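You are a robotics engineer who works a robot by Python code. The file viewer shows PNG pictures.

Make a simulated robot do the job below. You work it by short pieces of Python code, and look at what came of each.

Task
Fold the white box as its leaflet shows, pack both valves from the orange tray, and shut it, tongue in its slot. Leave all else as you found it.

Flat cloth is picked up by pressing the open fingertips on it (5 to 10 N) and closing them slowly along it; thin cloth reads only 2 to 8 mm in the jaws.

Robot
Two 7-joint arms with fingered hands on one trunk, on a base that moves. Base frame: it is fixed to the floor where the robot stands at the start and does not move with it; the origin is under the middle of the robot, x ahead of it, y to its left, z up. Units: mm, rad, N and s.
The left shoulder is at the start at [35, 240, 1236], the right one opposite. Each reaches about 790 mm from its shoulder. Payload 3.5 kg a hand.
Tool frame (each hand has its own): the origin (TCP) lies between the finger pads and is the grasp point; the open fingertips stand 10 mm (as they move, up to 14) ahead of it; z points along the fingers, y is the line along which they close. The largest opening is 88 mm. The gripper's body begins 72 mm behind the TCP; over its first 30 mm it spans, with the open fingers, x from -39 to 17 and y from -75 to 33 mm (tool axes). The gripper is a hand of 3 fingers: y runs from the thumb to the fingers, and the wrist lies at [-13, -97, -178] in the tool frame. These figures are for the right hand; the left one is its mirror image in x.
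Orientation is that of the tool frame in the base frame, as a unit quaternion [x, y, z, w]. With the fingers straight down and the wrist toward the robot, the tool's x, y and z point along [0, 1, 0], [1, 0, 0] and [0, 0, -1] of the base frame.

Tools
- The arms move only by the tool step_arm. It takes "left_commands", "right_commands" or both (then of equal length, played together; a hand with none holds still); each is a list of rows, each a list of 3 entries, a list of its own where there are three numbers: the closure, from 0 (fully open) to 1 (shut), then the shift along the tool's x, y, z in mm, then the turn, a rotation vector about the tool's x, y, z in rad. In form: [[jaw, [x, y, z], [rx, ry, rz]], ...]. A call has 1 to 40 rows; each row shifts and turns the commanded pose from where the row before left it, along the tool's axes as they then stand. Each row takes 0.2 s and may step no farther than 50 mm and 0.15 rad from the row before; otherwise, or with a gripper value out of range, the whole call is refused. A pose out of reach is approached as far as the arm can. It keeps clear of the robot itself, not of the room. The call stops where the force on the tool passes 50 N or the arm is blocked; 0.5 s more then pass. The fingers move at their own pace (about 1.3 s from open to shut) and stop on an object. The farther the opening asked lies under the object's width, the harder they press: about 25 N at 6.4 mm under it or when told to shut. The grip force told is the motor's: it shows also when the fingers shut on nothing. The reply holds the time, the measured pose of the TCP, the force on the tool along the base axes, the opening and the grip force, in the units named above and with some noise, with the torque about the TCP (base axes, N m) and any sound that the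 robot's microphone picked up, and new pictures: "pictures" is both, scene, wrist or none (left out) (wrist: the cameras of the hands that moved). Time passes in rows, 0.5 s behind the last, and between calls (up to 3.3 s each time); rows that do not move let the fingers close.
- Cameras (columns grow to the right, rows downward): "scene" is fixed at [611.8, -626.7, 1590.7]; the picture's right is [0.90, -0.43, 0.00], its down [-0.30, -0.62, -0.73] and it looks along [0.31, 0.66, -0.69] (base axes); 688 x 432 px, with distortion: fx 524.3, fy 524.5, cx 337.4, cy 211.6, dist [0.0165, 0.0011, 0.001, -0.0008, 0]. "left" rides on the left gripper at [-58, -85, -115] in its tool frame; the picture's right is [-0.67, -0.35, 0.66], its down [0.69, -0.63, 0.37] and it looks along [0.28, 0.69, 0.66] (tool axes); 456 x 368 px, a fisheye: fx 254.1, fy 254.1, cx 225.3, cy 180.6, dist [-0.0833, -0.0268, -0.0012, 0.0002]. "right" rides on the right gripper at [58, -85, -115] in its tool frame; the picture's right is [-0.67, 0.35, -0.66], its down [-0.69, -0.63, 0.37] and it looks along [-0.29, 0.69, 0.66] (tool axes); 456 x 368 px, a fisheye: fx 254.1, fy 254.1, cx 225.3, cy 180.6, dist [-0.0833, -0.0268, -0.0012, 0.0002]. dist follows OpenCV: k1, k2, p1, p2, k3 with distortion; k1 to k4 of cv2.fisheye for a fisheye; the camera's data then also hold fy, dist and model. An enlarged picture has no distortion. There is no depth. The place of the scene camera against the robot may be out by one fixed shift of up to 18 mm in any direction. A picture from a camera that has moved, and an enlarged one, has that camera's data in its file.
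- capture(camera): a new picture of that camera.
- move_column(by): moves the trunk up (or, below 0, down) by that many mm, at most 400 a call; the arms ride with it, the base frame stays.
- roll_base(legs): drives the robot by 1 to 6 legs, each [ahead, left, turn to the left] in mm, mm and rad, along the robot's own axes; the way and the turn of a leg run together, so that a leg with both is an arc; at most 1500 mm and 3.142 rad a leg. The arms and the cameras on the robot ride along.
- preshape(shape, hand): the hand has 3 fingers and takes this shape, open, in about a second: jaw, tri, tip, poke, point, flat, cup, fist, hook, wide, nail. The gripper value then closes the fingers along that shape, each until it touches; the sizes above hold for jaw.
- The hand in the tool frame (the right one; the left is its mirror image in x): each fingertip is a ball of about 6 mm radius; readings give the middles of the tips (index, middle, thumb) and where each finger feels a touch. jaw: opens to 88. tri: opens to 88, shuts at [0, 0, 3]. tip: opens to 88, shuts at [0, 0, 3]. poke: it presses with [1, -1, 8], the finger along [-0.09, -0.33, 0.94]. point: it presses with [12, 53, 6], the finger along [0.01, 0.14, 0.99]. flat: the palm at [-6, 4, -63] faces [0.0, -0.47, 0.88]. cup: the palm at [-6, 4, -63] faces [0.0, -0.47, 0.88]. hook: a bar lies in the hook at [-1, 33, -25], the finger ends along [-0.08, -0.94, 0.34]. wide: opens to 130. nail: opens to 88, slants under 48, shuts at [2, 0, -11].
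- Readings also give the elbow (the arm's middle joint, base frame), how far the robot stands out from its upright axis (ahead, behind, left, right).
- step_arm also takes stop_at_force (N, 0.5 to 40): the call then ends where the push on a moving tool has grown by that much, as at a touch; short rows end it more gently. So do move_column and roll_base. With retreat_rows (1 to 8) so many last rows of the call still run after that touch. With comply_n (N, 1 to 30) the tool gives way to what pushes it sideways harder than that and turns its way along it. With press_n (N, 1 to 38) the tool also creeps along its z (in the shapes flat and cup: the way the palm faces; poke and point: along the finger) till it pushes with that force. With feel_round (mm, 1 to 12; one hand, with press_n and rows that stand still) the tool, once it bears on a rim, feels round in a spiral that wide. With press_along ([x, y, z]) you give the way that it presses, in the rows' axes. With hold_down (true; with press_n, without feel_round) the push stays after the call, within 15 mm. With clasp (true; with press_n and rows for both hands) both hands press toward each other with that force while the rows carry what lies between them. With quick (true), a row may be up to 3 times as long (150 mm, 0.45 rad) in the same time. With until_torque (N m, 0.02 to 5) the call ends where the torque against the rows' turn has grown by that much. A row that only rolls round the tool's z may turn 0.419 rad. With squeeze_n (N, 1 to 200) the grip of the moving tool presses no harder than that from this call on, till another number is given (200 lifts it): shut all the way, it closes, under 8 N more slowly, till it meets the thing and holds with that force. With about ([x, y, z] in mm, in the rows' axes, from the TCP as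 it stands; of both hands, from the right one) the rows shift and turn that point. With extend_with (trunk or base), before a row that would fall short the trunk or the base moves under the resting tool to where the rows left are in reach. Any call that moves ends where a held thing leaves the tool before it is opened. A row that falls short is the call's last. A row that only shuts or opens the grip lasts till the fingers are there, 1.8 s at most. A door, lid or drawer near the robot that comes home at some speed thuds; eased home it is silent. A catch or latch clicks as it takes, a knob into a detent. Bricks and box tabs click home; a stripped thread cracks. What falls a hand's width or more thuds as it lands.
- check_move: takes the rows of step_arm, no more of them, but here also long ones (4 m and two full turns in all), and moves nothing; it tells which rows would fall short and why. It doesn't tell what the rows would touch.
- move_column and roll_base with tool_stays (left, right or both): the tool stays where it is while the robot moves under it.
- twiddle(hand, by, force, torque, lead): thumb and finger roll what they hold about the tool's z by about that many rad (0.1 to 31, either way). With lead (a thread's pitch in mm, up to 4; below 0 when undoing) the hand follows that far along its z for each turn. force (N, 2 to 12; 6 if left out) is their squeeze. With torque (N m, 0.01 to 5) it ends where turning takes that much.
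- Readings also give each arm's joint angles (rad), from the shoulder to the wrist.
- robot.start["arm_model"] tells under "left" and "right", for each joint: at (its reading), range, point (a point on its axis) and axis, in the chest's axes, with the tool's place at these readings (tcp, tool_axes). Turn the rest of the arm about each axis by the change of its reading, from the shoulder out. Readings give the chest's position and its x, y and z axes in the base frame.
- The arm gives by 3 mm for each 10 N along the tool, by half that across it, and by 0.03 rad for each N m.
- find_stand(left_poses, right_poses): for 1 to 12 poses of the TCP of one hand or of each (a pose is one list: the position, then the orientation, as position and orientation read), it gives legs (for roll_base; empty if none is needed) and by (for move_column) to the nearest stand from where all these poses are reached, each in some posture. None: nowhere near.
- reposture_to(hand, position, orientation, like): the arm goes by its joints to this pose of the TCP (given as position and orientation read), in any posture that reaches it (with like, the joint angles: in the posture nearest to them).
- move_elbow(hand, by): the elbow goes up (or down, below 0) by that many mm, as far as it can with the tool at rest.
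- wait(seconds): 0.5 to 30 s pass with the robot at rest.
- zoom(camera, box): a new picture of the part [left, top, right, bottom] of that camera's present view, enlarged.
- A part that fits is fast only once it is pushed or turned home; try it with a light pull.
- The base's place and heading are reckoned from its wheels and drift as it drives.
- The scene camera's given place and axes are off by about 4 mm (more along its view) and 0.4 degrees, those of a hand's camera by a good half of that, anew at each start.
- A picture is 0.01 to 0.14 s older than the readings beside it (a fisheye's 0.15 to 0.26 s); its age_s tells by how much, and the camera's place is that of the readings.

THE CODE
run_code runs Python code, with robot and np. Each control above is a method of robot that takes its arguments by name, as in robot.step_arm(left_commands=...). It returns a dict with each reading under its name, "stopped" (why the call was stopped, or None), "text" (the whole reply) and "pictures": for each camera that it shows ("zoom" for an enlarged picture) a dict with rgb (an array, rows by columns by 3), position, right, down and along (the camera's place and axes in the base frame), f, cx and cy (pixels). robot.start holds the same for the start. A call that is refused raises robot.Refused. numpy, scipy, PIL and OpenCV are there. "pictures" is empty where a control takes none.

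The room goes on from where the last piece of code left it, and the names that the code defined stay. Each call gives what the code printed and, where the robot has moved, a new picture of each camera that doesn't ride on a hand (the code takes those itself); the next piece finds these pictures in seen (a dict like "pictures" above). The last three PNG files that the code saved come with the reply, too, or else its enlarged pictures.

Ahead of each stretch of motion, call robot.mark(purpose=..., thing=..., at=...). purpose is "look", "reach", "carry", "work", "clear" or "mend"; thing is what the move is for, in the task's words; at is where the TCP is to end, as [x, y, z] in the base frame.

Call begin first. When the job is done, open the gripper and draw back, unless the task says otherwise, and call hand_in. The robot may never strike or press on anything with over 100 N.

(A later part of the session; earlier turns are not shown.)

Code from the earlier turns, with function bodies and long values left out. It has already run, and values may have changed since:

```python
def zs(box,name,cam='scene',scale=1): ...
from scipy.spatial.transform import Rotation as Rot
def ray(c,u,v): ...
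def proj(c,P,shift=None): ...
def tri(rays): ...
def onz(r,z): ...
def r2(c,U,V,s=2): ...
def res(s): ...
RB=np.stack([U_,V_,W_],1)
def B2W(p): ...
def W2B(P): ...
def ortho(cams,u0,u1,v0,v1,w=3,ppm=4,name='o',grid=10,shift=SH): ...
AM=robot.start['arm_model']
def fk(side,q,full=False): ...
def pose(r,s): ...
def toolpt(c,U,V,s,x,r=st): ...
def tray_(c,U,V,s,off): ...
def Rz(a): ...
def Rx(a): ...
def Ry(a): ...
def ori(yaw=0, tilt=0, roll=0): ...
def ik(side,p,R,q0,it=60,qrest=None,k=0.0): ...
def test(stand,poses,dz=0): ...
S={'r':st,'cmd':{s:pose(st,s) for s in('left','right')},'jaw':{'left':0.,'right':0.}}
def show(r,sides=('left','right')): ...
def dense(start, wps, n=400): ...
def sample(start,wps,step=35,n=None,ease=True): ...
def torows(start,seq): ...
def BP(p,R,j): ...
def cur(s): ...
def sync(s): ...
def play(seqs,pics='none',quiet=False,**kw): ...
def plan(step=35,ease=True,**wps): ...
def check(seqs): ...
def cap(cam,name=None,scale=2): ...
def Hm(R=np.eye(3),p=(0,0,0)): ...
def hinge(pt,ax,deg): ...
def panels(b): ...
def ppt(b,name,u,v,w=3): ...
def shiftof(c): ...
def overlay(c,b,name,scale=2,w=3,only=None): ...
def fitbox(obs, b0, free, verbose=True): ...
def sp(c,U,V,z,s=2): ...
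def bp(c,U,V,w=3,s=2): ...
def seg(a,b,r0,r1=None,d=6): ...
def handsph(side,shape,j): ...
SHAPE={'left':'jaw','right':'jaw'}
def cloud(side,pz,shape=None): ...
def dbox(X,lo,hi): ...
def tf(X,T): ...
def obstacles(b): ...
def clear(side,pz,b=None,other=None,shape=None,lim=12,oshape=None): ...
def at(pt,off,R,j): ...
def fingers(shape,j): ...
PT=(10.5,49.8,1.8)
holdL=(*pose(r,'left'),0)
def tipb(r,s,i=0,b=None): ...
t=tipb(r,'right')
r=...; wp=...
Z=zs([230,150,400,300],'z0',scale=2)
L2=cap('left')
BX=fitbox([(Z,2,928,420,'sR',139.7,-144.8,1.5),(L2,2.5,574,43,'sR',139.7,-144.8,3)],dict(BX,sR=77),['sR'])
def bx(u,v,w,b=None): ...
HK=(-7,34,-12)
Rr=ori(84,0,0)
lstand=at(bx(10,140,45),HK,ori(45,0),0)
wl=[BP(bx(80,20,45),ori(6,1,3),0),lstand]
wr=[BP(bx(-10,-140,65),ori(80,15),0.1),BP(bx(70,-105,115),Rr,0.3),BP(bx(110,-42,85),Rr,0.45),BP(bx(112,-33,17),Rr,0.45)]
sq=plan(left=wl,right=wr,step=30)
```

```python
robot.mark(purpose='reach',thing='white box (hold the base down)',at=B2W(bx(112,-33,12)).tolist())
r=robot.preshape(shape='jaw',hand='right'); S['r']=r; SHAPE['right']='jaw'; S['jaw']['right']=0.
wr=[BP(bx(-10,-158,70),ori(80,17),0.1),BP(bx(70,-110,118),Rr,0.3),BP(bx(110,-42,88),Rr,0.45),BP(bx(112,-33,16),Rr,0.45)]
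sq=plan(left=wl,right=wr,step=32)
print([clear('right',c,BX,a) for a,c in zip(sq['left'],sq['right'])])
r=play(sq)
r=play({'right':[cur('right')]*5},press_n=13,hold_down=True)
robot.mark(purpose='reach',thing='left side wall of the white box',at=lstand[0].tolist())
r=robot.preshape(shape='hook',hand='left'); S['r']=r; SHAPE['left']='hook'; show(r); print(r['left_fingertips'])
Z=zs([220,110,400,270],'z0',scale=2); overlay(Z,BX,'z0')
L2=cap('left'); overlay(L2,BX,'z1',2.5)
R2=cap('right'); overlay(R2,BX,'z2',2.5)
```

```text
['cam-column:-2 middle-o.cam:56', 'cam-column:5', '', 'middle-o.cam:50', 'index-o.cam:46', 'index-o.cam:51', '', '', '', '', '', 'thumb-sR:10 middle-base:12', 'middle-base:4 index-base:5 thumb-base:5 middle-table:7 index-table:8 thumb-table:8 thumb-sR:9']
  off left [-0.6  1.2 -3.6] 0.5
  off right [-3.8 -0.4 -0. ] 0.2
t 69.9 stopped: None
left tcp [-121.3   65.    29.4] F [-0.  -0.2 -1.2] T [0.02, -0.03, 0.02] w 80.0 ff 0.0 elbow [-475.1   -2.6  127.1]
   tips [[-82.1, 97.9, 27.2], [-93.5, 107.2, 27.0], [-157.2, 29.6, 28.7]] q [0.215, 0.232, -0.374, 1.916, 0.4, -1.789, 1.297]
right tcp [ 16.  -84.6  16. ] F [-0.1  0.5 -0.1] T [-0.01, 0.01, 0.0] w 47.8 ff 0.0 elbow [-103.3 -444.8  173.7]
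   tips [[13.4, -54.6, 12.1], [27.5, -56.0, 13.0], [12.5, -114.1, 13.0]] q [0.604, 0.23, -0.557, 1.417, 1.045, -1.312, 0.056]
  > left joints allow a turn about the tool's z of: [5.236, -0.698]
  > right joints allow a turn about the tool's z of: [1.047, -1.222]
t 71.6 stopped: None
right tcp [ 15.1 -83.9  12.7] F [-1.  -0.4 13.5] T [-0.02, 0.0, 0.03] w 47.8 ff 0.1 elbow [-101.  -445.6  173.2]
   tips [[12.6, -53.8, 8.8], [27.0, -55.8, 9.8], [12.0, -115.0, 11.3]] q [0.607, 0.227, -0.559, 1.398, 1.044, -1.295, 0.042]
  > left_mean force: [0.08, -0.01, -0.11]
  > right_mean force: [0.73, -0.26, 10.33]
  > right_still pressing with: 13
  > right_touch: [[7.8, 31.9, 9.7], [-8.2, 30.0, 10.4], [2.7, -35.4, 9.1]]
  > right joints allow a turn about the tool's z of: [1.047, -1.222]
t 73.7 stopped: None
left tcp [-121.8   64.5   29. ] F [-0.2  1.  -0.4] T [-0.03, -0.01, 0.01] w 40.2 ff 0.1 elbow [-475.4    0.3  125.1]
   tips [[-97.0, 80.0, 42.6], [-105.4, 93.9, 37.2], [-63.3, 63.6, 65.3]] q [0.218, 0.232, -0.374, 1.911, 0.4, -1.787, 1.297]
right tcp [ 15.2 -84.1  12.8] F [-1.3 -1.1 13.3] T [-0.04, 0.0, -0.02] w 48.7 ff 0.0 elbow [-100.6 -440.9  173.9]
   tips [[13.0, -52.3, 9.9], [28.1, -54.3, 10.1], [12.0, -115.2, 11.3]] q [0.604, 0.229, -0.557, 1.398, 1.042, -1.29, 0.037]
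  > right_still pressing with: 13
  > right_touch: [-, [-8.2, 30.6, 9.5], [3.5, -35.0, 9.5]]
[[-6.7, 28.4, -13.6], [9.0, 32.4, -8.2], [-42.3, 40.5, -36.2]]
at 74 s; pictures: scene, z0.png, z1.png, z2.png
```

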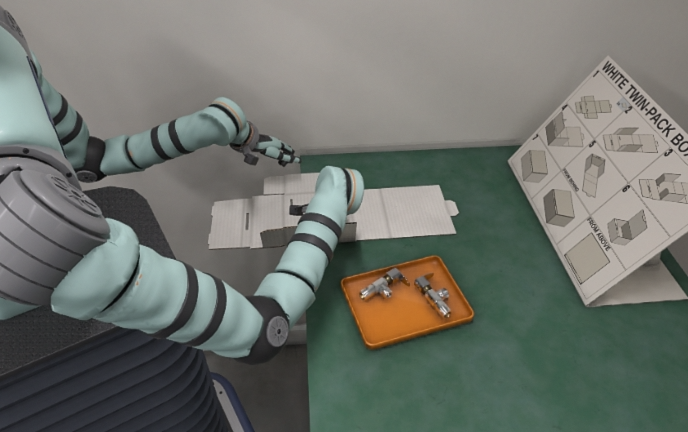

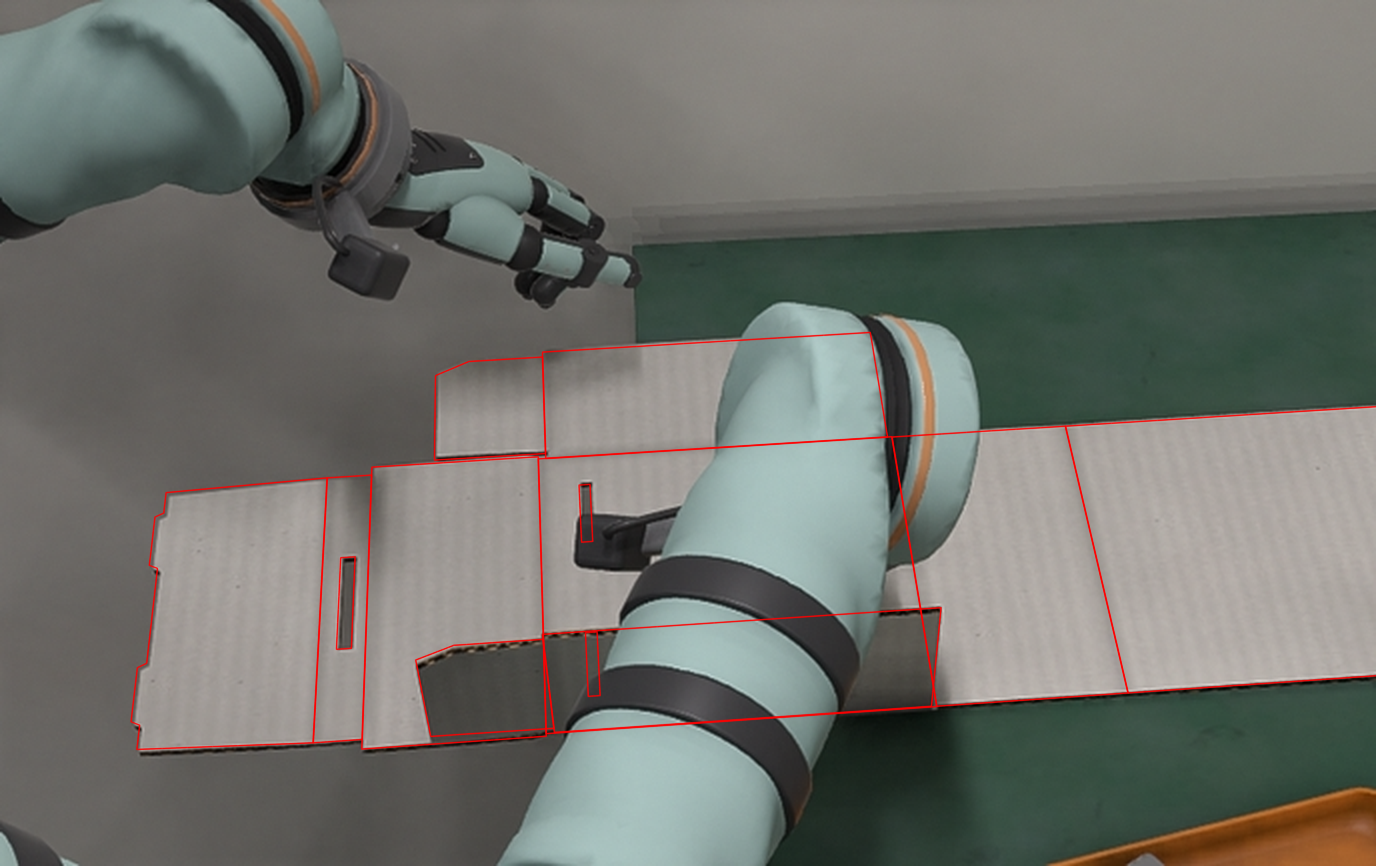

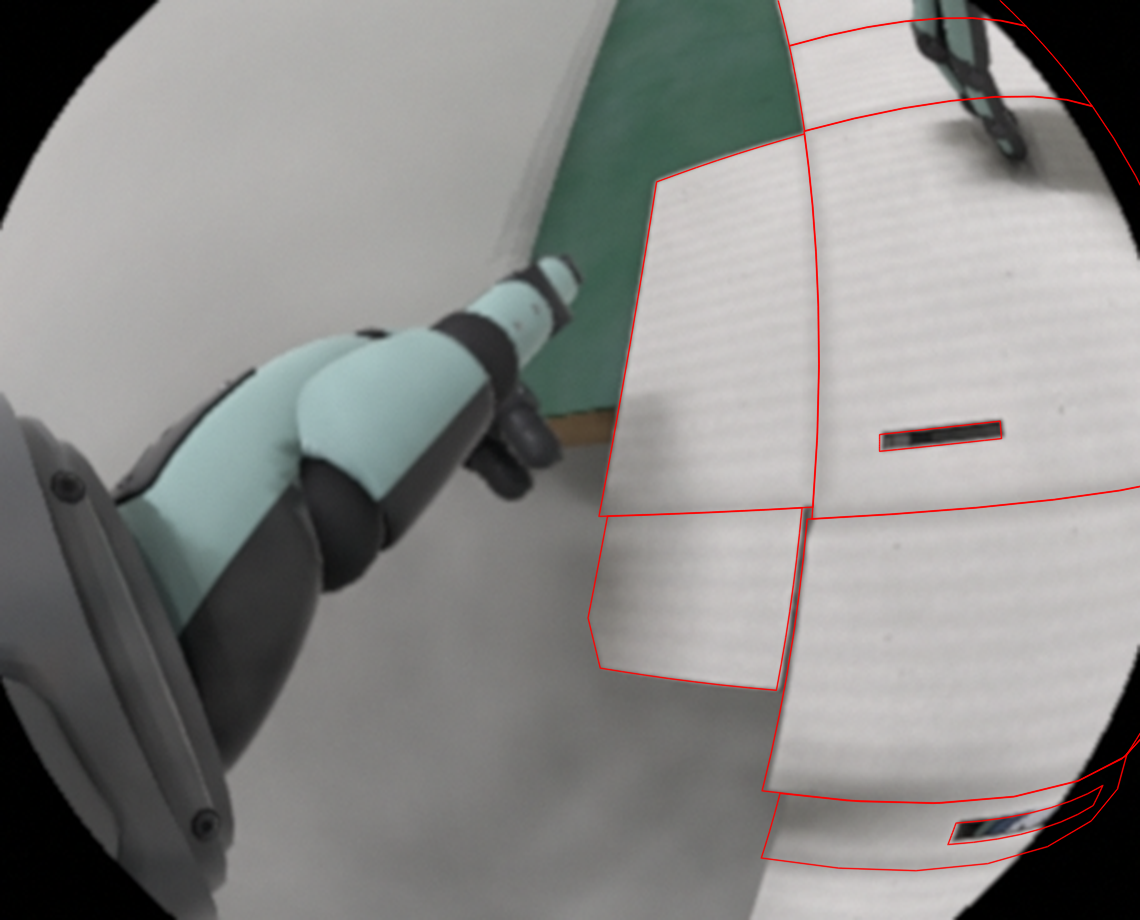

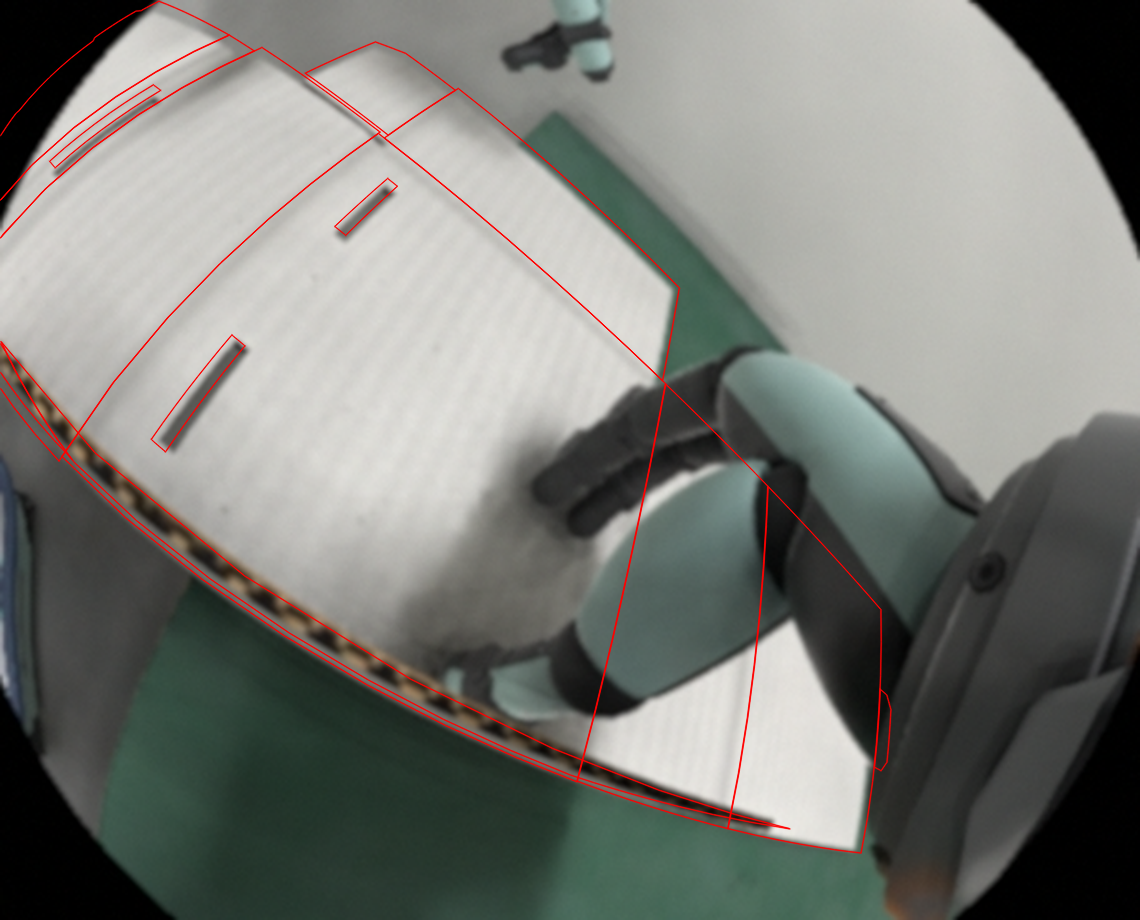

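```python
_f1=fingers
def fingers(shape,j):
    if shape=='hook':
        return [(10,24,-65),(9,48,-36),(7.5,39.5,-17),(6.7,28.4,-13.6)],[(-8,27,-66),(-8.5,54,-35),(-9,43.5,-12.5),(-9,32.4,-8.2)],[(10,-26,-84),(28,4,-58),(38,27,-43),(42.3,40.5,-36.2)]
    return _f1(shape,j)
HK=(-6.7,28.4,-13.6)
holdR=(*pose(r,'right'),0.45)
wp=[at(bx(12,157,22),HK,ori(52,0),0),at(bx(12,154,-7),HK,ori(55,0),0),at(bx(11,140,-8),HK,ori(55,0),0)]
for w_ in wp: print(clear('left',w_,BX,holdR,lim=20))
for a,uu,rr,yw,tl in[(12,12,138,55,0),(35,14,136,55,0),(60,18,135,52,0),(85,24,134,48,0),(108,30,133,44,0),(128,34,132,42,0),(146,36,131,40,0)]:
    bb=dict(BX,sL=a); c=ppt(bb,'sL',uu,rr,-6); wp.append(at(c,HK,ori(yw,tl),0))
    print(a,c,clear('left',wp[-1],bb,holdR,lim=12),'|',[x for x in clear('right',holdR,bb).split() if 'sL' in x])
sq=sample(cur('left'),wp,step=14); sq+=[sq[-1]]*3; print(len(sq))
check({'left':sq})
```

```text
index-sL:17
index-sL:6 thumb-sL:6 thumb-table:9 index-table:12 index-eL:13 middle-sL:19
index-sL:-2 thumb-sL:5 index-eL:8 thumb-table:8 middle-sL:10 middle-eL:12 index-table:12
12 [-89.6  81.2   7. ] index-sL:-2 index-eL:7 middle-sL:9 thumb-sL:9 middle-eL:10 | []
35 [-87.1  72.6  29.5] index-sL:-1 index-eL:9 thumb-sL:10 middle-sL:12 | []
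60 [-82.2  55.6  48.4] index-sL:0 thumb-sL:9 | []
85 [-74.9  32.7  58.1] index-sL:-0 thumb-sL:8 | []
108 [-67.6  10.2  57.6] index-sL:0 thumb-sL:9 cam-o.cam:52 | []
128 [-62.6  -7.5  49.9] index-sL:0 middle-sL:8 thumb-sL:12 thumb-o.index:36 | []
146 [-59.9 -20.1  38.2] index-sL:0 middle-sL:4 thumb-o.index:26 | ['middle-sL:4']
24
every row is in reach
left fingertips at the last pose, as now bent (base frame): [[899.0, 158.0, 856.0], [898.0, 175.0, 850.0], [922.0, 128.0, 878.0]]
at 74 s; pictures: scene
```

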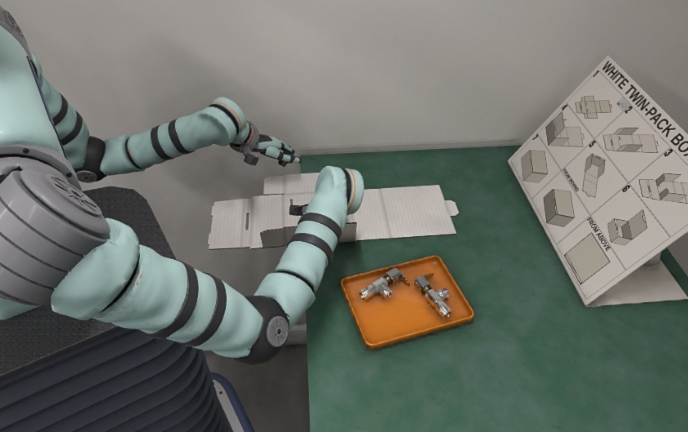

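```python
wp[1]=at(bx(12,155,-5),HK,ori(55,0),0); wp[2]=at(bx(11,140,-6),HK,ori(55,0),0)
sq=sample(cur('left'),wp,step=12); sq+=[sq[-1]]*4
robot.mark(purpose='work',thing='left side wall of the white box',at=sq[-1][0].tolist())
r=play({'left':sq},stop_at_force=7); show(r,('right',))
t=tipb(r,'left'); print(t,np.degrees(np.arctan2(t[2]-1.5,(t[1]-76.5))+np.arcsin(7.5/np.hypot(t[2]-1.5,t[1]-76.5))))
Z=zs([220,110,400,270],'z0',scale=2); overlay(Z,dict(BX,sL=143),'z0')
L2=cap('left'); overlay(L2,dict(BX,sL=143),'z1',2.5)
R2=cap('right'); overlay(R2,dict(BX,sL=143),'z2',2.5)
```

```text
t 83.3 stopped: stopped in row 24 (left hand): the force on the tool changed by as much as was asked; the commanded pose now lies on the row's line, as far along as the tool got
left tcp [-87.8 -29.1  28.4] F [-0.8  2.5  1.8] T [0.01, -0.07, 0.07] w 39.6 ff 0.0 elbow [-436.7    6.1  135.4]
   tips [[-62.4, -17.0, 42.2], [-70.0, -1.9, 36.6], [-30.7, -33.9, 63.8]] q [0.356, 0.22, -0.679, 1.855, 0.422, -1.899, 1.585]
  > left_touch: [[-9.7, 24.3, -7.7], -, -]
  > right_still pressing with: 13
  > right_touch: [[7.8, 28.0, 9.2], [-6.9, 27.6, 8.7], [1.7, -33.6, 8.8]]
  > left joints allow a turn about the tool's z of: [4.712, -0.524]
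  > stopped in row 24 (left hand): the force on the tool changed by as much as was asked; the commanded pose now lies on the row's line, as far along as the tool got
t 83.3 stopped: stopped in row 24 (left hand): the force on the tool changed by as much as was asked; the commanded pose now lies on the row's line, as far along as the tool got
right tcp [ 15.3 -83.9  12.4] F [ 1.7 -0.9 11.4] T [-0.02, 0.03, -0.03] w 44.8 ff 0.5 elbow [-100.6 -440.9  173.9]
   tips [[13.1, -56.1, 9.5], [27.4, -57.0, 10.4], [13.4, -114.9, 10.3]] q [0.606, 0.227, -0.559, 1.4, 1.042, -1.295, 0.042]
  > left_touch: [[-9.7, 24.3, -7.7], -, -]
  > right_still pressing with: 13
  > right_touch: [[7.8, 28.0, 9.2], [-6.9, 27.6, 8.7], [1.7, -33.6, 8.8]]
  > left joints allow a turn about the tool's z of: [4.712, -0.524]
  > stopped in row 24 (left hand): the force on the tool changed by as much as was asked; the commanded pose now lies on the row's line, as far along as the tool got
[33.6 38.7 42.2] 140.61930534080088
at 83 s; pictures: scene, z0.png, z1.png, z2.png
```

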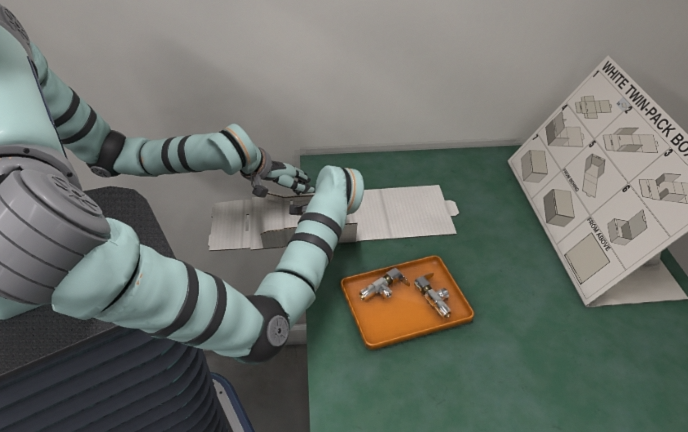

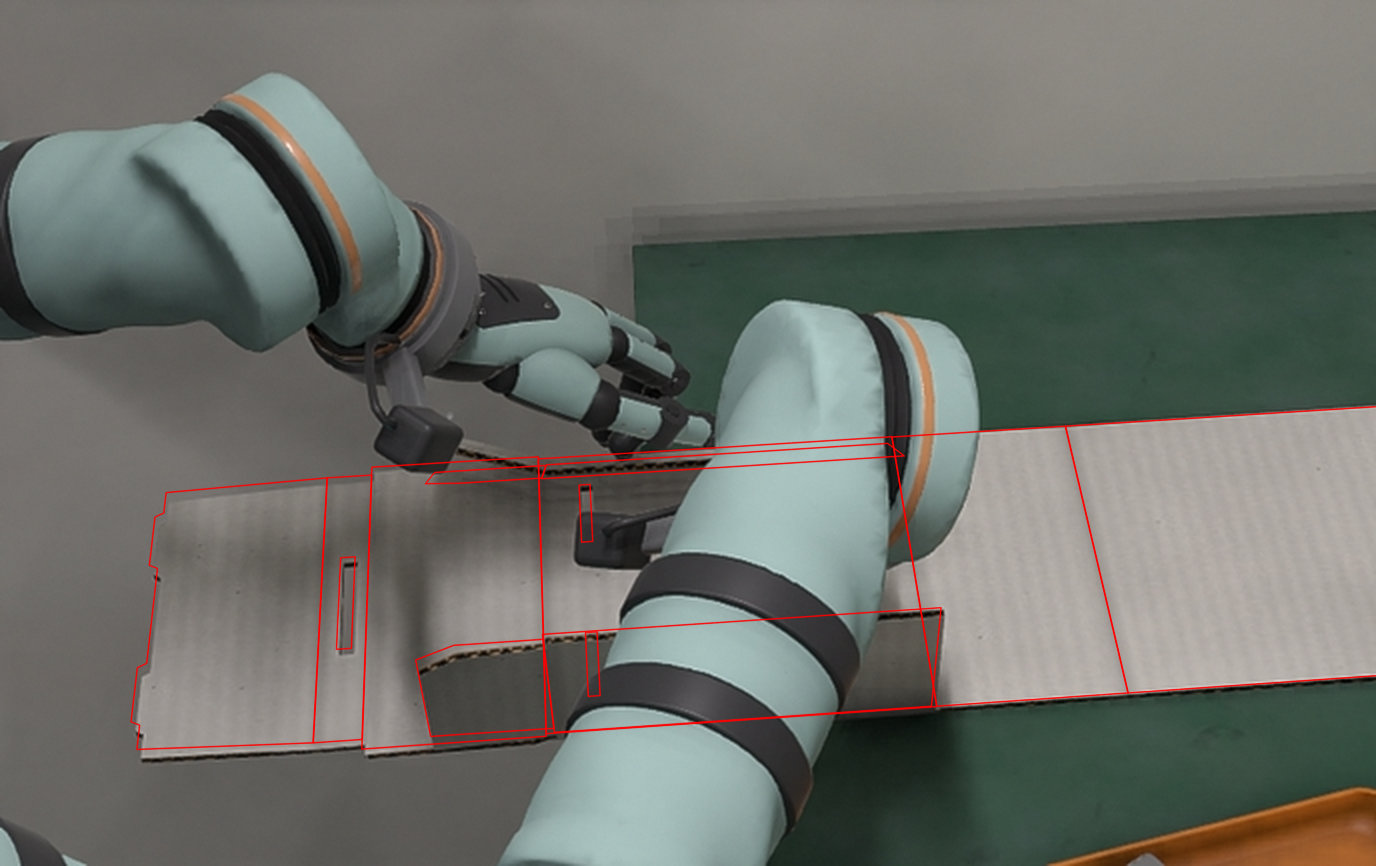

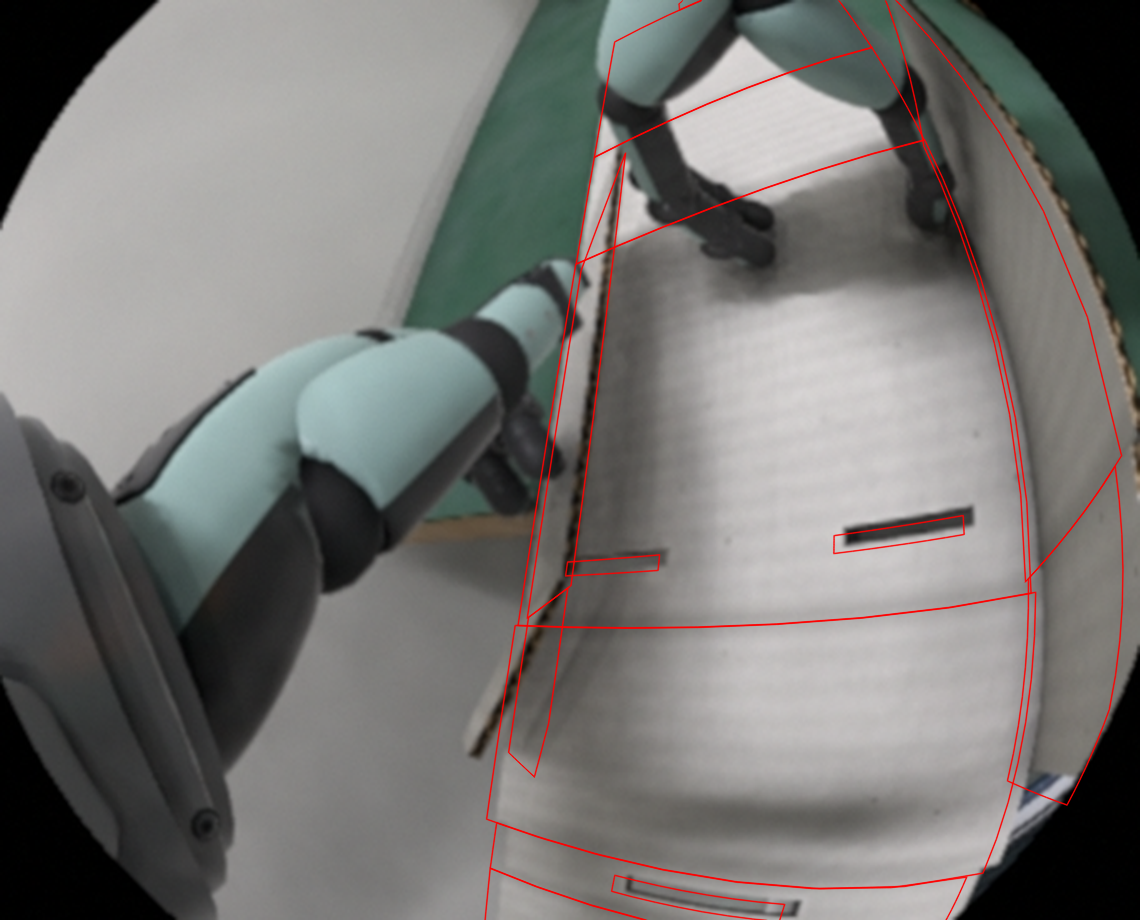

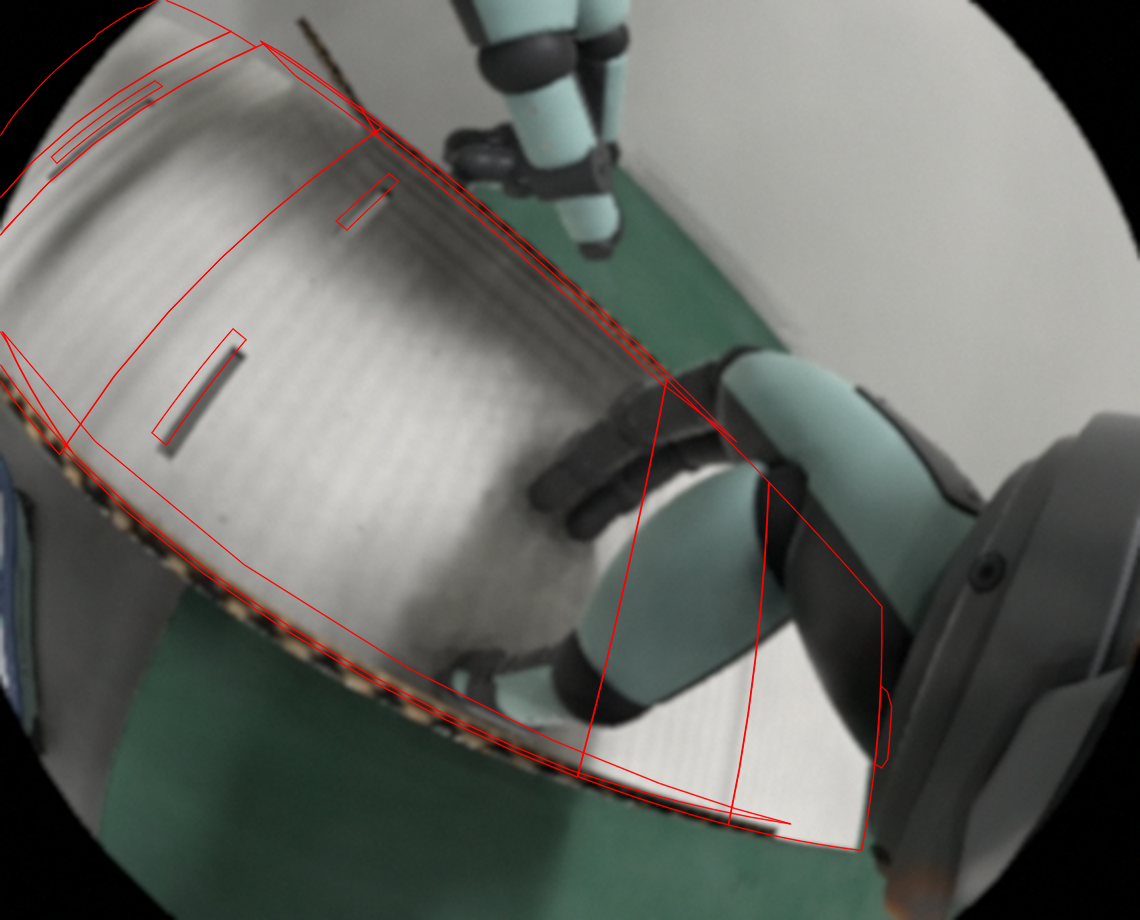

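```python
BX['yaw']=3.9; BX['v']=-58.7
wp=[at(ppt(dict(BX,sL=a),'sL',uu,rr,-d),HK,ori(yw,0),0) for a,uu,rr,d,yw in[(120,32,133,8,40),(98,26,135,9,38),(76,16,140,14,32)]]
wp.append(at(bx(15,125,100),HK,ori(15,5),0))
print([clear('left',w_,dict(BX,sL=a,eL=-10),holdR) for w_,a in zip(wp,(120,98,77,77))], clear('left',wp[-1],dict(BX,sL=77),holdR,shape='jaw'))
robot.mark(purpose='clear',thing='left side wall of the white box',at=wp[-1][0].tolist())
r=play({'left':sample(cur('left'),wp,step=24)})
robot.mark(purpose='reach',thing='left ear of the white box',at=wp[-1][0].tolist())
r=robot.preshape(shape='jaw',hand='left'); S['r']=r; SHAPE['left']='jaw'; S['jaw']['left']=0.
Z=zs([220,110,400,270],'z0',scale=2); overlay(Z,dict(BX,sL=77),'z0')
L2=cap('left'); overlay(L2,dict(BX,sL=77),'z1',2.5)
```

```text
['index-sL:2 thumb-o.index:43', 'index-sL:3 thumb-sL:11', 'index-sL:9 thumb-sL:10', ''] 
t 85.4 stopped: stopped in row 8 (left hand): the arm was blocked (forearm on something outside); the commanded pose is now the measured one
left tcp [-116.3   57.3   59.3] F [ 0.6  0.4 -0.1] T [0.0, 0.02, -0.01] w 40.0 ff 0.0 elbow [-489.9  101.   175.1]
   tips [[-88.0, 61.2, 74.7], [-90.9, 77.1, 68.6], [-65.1, 33.9, 96.3]] q [0.333, 0.6, -0.545, 2.016, 0.717, -1.559, 1.143]
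  > right_touch: [-, [-5.4, 29.1, 10.7], -]
  > left joints allow a turn about the tool's z of: [5.061, -1.222]
  > the left forearm leant on something, up to 21 N
  > stops so far: 1
  > stopped in row 8 (left hand): the arm was blocked (forearm on something outside); the commanded pose is now the measured one
at 89 s; pictures: scene, z0.png, z1.png
```

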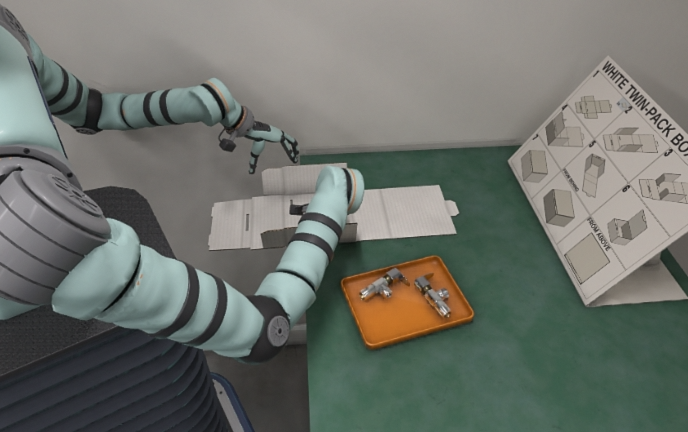

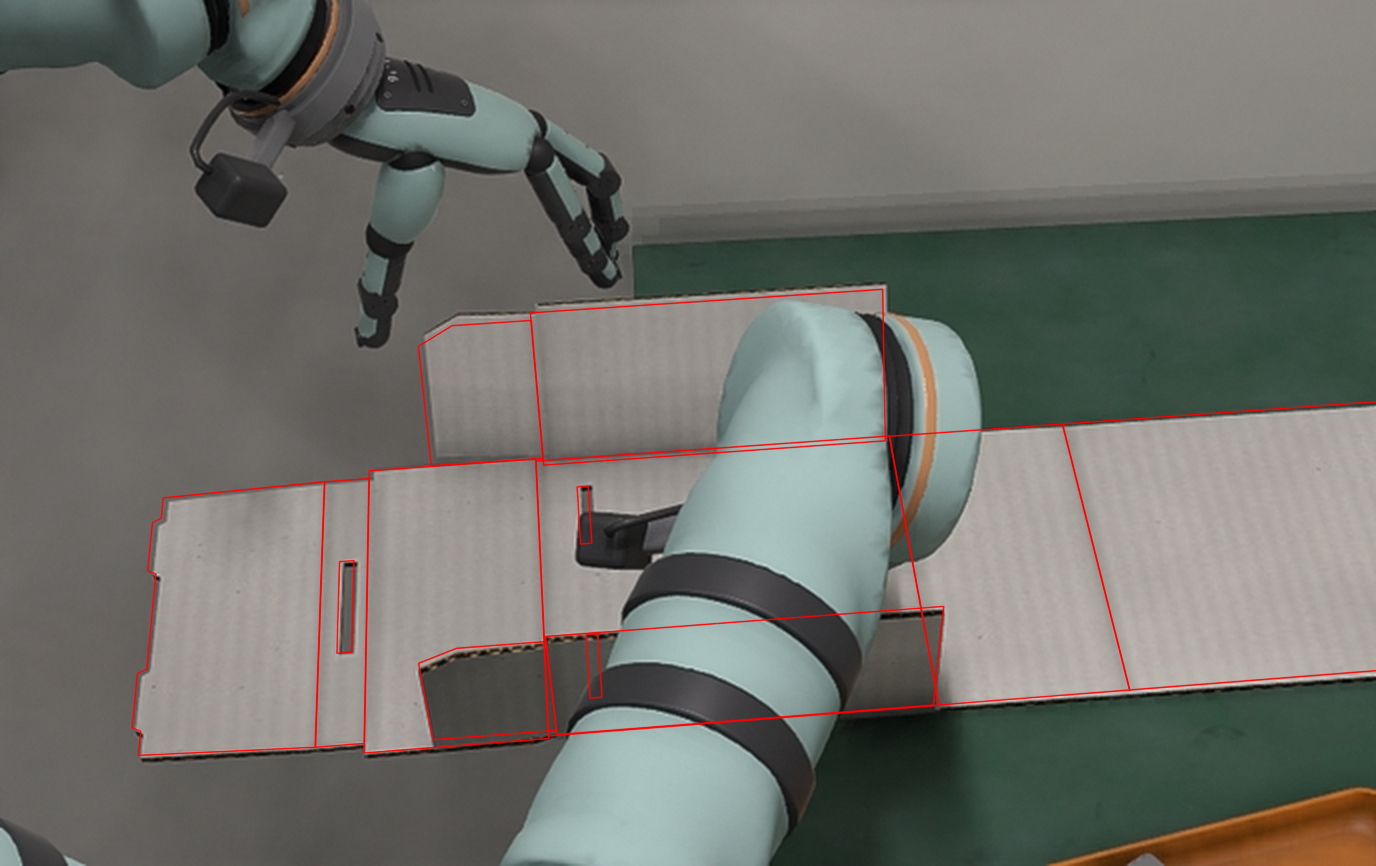

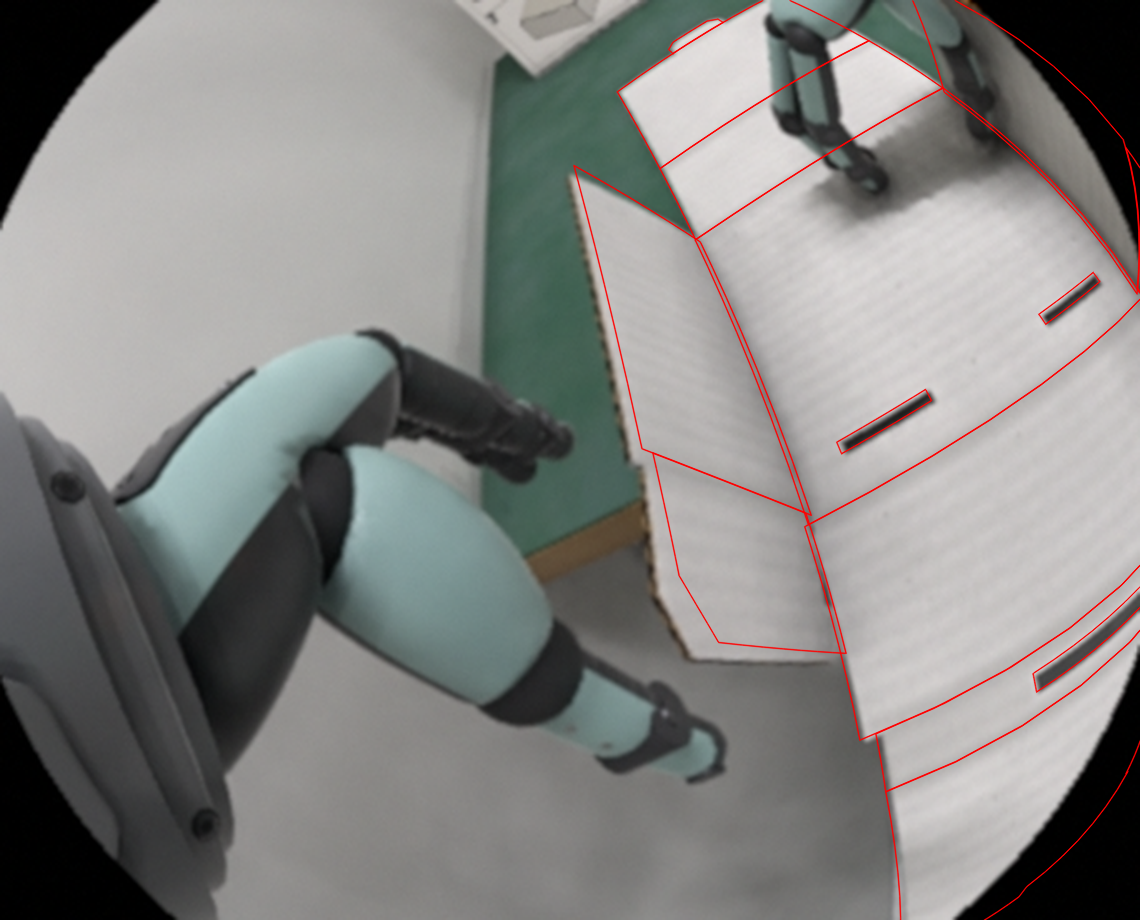

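```python
show(S['r'])
def chest(r=None):
    r=r or S['r']; return np.array(r['chest position']),np.array(r['chest axes']).T
def ikw(side,p,R,q0,Lr,W,it=30):
    q=np.array(q0,float); lim=np.array(AM[side]['range']); Wi=np.diag(W)
    for _ in range(it):
        tp,tR,P,Ax=fk(side,q,True)
        e=np.r_[(p-tp)/300,Rot.from_matrix(R@tR.T).as_rotvec()]
        J=np.r_[np.cross(Ax,tp-P).T/300,Ax.T]
        dq=Wi@J.T@np.linalg.solve(J@Wi@J.T+1e-3*np.eye(6),e)
        q=np.clip(q+dq,lim[:,0],lim[:,1])
        if np.abs(dq).max()<1e-4: break
    return q,P,np.linalg.norm(e[:3])*300
def follow(side,q0,q1,W=np.ones(7),n=12):
    a=fk(side,q0);b_=fk(side,q1);q=np.array(q0,float)
    for p,R,_ in sample((a[0],a[1],0),[(b_[0],b_[1],0)],n=n,ease=False): q,P,e=ikw(side,p,R,q,300,W)
    return q,P
logs=[('left',[0.435,0.185,0.202,2.021,0.949,-2.196,0.773],[0.654,0.204,-0.3,1.719,0.932,-1.855,0.745]),
('left',[0.656,0.204,-0.298,1.719,0.932,-1.859,0.747],[0.82,0.22,-0.606,1.121,0.792,-1.162,0.543]),
('left',[0.819,0.204,-0.618,1.061,0.77,-1.098,0.513],[0.49,0.272,-0.646,1.627,0.651,-1.37,0.752]),
('left',[0.524,0.232,-0.672,1.578,0.555,-1.388,0.747],[0.215,0.232,-0.374,1.916,0.4,-1.789,1.297]),
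('left',[0.218,0.232,-0.374,1.911,0.4,-1.787,1.297],[0.356,0.22,-0.679,1.855,0.422,-1.899,1.585]),
('left',[0.356,0.22,-0.679,1.855,0.422,-1.899,1.585],[0.333,0.6,-0.545,2.016,0.717,-1.559,1.143]),
('right',[-0.211,0.396,-0.527,2.112,0.766,-0.716,-0.232],[0.604,0.23,-0.557,1.417,1.045,-1.312,0.056]),
('right',[0.616,-0.141,0.108,2.096,0.82,-2.564,0.993],[-0.047,0.902,-0.871,1.93,1.031,0.213,-0.618])]
Cp,CR=chest()
for s,a,b_ in logs:
    q,P=follow(s,a,b_); print(s,np.round(q,2).tolist(),b_,W2B(Cp+CR@P[3]),W2B(Cp+CR@fk(s,b_,True)[2][3]))
```

```text
t 86.3 stopped: None
left tcp [-116.2   57.1   59.3] F [ 0.3 -0.4  0.1] T [0.02, -0.03, -0.01] w 81.0 ff 0.1 elbow [-489.9  101.   175.1]
   tips [[-72.0, 69.0, 58.9], [-74.2, 83.9, 58.5], [-154.0, 34.5, 54.9]] q [0.333, 0.6, -0.545, 2.016, 0.717, -1.559, 1.143]
right tcp [ 15.8 -85.2  12.2] F [-0.3  0.1  0.1] T [0.01, -0.02, -0.01] w 46.3 ff 0.2 elbow [-103.3 -441.6  174.4]
   tips [[13.3, -55.8, 8.6], [28.1, -56.7, 9.9], [13.1, -114.6, 9.9]] q [0.607, 0.229, -0.559, 1.398, 1.044, -1.295, 0.042]
  > right_touch: [-, [-5.9, 29.0, 9.8], -]
  > the left forearm leant on something, up to 11 N
  > stops so far: 1
left [0.62, 0.05, -0.16, 1.72, 0.83, -1.92, 0.62] [0.654, 0.204, -0.3, 1.719, 0.932, -1.855, 0.745] [-347.    -4.4  173.6] [-355.1   37.1  185.3]
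left [0.77, 0.13, -0.44, 1.12, 0.7, -1.22, 0.44] [0.82, 0.22, -0.606, 1.121, 0.792, -1.162, 0.543] [-318.7   19.1  203.8] [-317.7   42.3  217.1]
left [0.5, 0.28, -0.66, 1.63, 0.65, -1.37, 0.76] [0.49, 0.272, -0.646, 1.627, 0.651, -1.37, 0.752] [-405.6   36.   158.6] [-406.1   33.5  157.3]
left [0.2, 0.2, -0.35, 1.92, 0.37, -1.78, 1.25] [0.215, 0.232, -0.374, 1.916, 0.4, -1.789, 1.297] [-476.1  -10.3  124.2] [-477.3    0.   126.9]
left [0.26, 0.07, -0.55, 1.85, 0.27, -1.83, 1.37] [0.356, 0.22, -0.679, 1.855, 0.422, -1.899, 1.585] [-444.3  -42.   123.8] [-436.4    5.2  136.5]
left [0.35, 0.63, -0.58, 2.02, 0.72, -1.55, 1.18] [0.333, 0.6, -0.545, 2.016, 0.717, -1.559, 1.143] [-493.3  107.6  181.9] [-494.1   99.4  175.4]
right [0.58, 0.2, -0.51, 1.42, 1.03, -1.34, 0.03] [0.604, 0.23, -0.557, 1.417, 1.045, -1.312, 0.056] [-113.3 -439.4  169.1] [-104.7 -443.9  173.8]
right [-0.04, 0.91, -0.88, 1.93, 1.06, 0.22, -0.64] [-0.047, 0.902, -0.871, 1.93, 1.031, 0.213, -0.618] [-180.3 -704.2  210.1] [-182.4 -704.3  209.1]
at 89 s; pictures: none, as the robot has not moved
```

```python
robot.mark(purpose='mend',thing='left elbow, away from the room wall',at=S['r']['left_position'])
r=robot.move_elbow(hand='left',by=-38); S['r']=r; sync('left'); sync('right'); show(r)
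def ikw(side,p,R,q0,Lr=300,W=np.ones(7),it=30):
    q=np.array(q0,float); lim=np.array(AM[side]['range']).copy()
    if side=='left': lim[1,0]=min(0.21,q[1])
    for _ in range(it):
        tp,tR,P,Ax=fk(side,q,True)
        e=np.r_[(p-tp)/300,Rot.from_matrix(R@tR.T).as_rotvec()]
        J=np.r_[np.cross(Ax,tp-P).T/300,Ax.T]; w=np.array(W,float)
        for _ in range(3):
            dq=w*(J.T@np.linalg.solve((J*w)@J.T+1e-3*np.eye(6),e))
            bad=((q<=lim[:,0]+1e-6)&(dq<0))|((q>=lim[:,1]-1e-6)&(dq>0))
            if not bad.any(): break
            w[bad]=0
        q=np.clip(q+dq,lim[:,0],lim[:,1])
        if np.abs(dq).max()<1e-4: break
    return q,P,np.linalg.norm(e[:3])*300
def arm(side,seq,q0=None):
    Cp,CR=chest(); q=np.array(S['r'][side+'_joint angles'] if q0 is None else q0,float); E=[];Wr=[];er=[]
    for p,R,_ in seq:
        q,P,e=ikw(side,CR.T@(p-Cp),CR.T@R,q); E.append(W2B(Cp+CR@P[3]));Wr.append(W2B(Cp+CR@P[5]));er.append(e)
    E=np.array(E);Wr=np.array(Wr)
    print(side,'elbow max v %.0f min w %.0f end'%(E[:,1].max(),E[:,2].min()),E[-1],'wrist max v %.0f end'%Wr[:,1].max(),Wr[-1],'err %.0f'%max(er),'q',np.round(q,2).tolist())
    return q,E,Wr
ob=[(Z,2,*a,n,*b_) for a,n,b_ in [((346,607),'base',(-78.3,0,3)),((141,756),'base',(-152,-70.2,3)),((164,498),'base',(-152,70.2,3)),((365,752),'base',(-70.2,-77.8,3)),((885,286),'sL',(139.7,144.8,1.5)),((537,305),'sL',(0,144.8,1.5)),((943,609),'sR',(139.7,-144.8,1.5))]]
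ob+=[(L2,2.5,*a,n,*b_) for a,n,b_ in [((886,421),'base',(15.2,42.1,3)),((1069,298),'base',(15.2,-42.1,3)),((571,177),'sL',(139.7,144.8,3)),((632,464),'sL',(0,144.8,3)),((692,657),'eL',(-45,133.5,3))]]
BX=fitbox(ob,dict(BX,sL=77),['u','v','yaw','sL','sR','eL'])
Rr=ori(88,1,-4)
sq=sample(cur('right'),[BP(bx(112,-28,22),ori(85),0.4),BP(bx(113,-3,24),Rr,0.03),BP(bx(113,-1,14),Rr,0)],n=7)
print([clear('right',c,BX,cur('left')) for c in sq])
p0=sq[-1][0]; sq2=sample(sq[-1],[(p0+RB@np.array([75,10,-2.]),sq[-1][1],0)],step=12)
arm('right',sq+sq2); check({'right':sq+sq2})
```

```text
t 90.8 stopped: None
left tcp [-116.2   57.5   59.2] F [-0.3  0.1  0.1] T [0.02, 0.01, -0.04] w 81.8 ff 0.0 elbow [-489.6   31.7  138.5]
   tips [[-72.0, 69.2, 58.7], [-72.9, 84.2, 58.2], [-162.6, 39.1, 56.1]] q [0.22, 0.349, -0.333, 2.011, 0.651, -1.639, 0.885]
right tcp [ 16.  -84.6  12.1] F [ 0.5 -0.1  1.3] T [0.01, -0.02, -0.02] w 46.3 ff 0.5 elbow [-105.3 -442.7  173. ]
   tips [[13.5, -55.2, 8.5], [28.3, -56.1, 9.8], [13.3, -114.0, 9.8]] q [0.606, 0.229, -0.559, 1.401, 1.042, -1.295, 0.044]
  > right_touch: [-, [-7.2, 28.8, 9.9], [2.6, -33.7, 9.9]]
  > the left forearm leant on something, up to 11 N
  > stops so far: 1
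{'u': -93.35, 'v': -59.24, 'yaw': 3.73, 'sR': 77.74, 'sL': 72.11, 'eL': -5.02} res [0.3 1.  0.3 0.5 1.7 2.1 0.5 0.8 1.7 2.3 1.7 1. ]
['middle-base:4 index-base:4 thumb-base:5 middle-table:7 index-table:7 thumb-table:8 thumb-sR:9', 'middle-base:10 index-base:11 thumb-base:11', 'middle-base:12 index-base:12', '', '', 'thumb-base:7 index-base:8 middle-base:8 thumb-table:10 index-table:11 middle-table:11', 'thumb-base:3 index-base:4 middle-base:4 thumb-table:6 index-table:7 middle-table:7 middle-b:12']
right elbow max v -377 min w 176 end [ -70.6 -376.9  228.8] wrist max v -143 end [  91.2 -142.8  188.7] err 0 q [0.89, 0.15, -0.51, 0.86, 1.16, -1.08, -0.37]
every row is in reach
right fingertips at the last pose, as now bent (base frame): [[1042.0, 106.0, 829.0], [1054.0, 100.0, 830.0], [1021.0, 50.0, 829.0]]
at 92 s; pictures: scene
```

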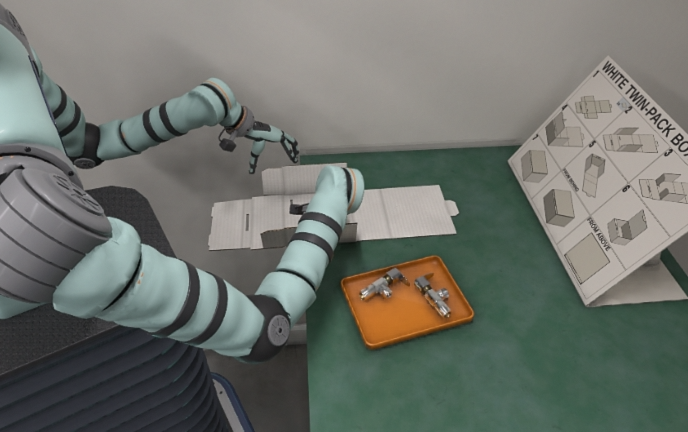

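```python
robot.mark(purpose='carry',thing='white box',at=B2W(bx(113,-1,12)+[76,0,0]).tolist())
r=play({'right':sq},quiet=True)
p0,R0_,j=cur('right')
sq2=[(p0,R0_,0)]*3+sample(cur('right'),[(p0+RB@np.array([78,0,0.]),R0_,0)],step=11)
r=play({'right':sq2},press_n=13,hold_down=True)
BX2=dict(BX,u=BX['u']+75)
Z=zs([240,120,420,270],'z0',scale=2); overlay(Z,BX2,'z0')
L2=cap('left'); overlay(L2,BX2,'z1',2.5)
R2=cap('right'); overlay(R2,BX2,'z2',2.5)
```

```text
t 97.7 stopped: None
right tcp [ 96.9 -48.9  10.5] F [-2.8 -0.  10.2] T [0.34, -0.02, 0.09] w 81.5 ff 0.1 elbow [ -62.1 -386.6  229.2]
   tips [[93.0, 0.3, 9.2], [108.1, 1.0, 9.6], [96.5, -100.7, 9.3]] q [0.876, 0.194, -0.576, 0.897, 1.215, -1.051, -0.365]
  > right_still pressing with: 13
  > right_touch: [-, [-6.2, 52.6, 9.9], [-0.1, -51.9, 6.6]]
  > right joints allow a turn about the tool's z of: [1.745, -0.349]
  > stops so far: 1
at 102 s; pictures: scene, z0.png, z1.png, z2.png
```

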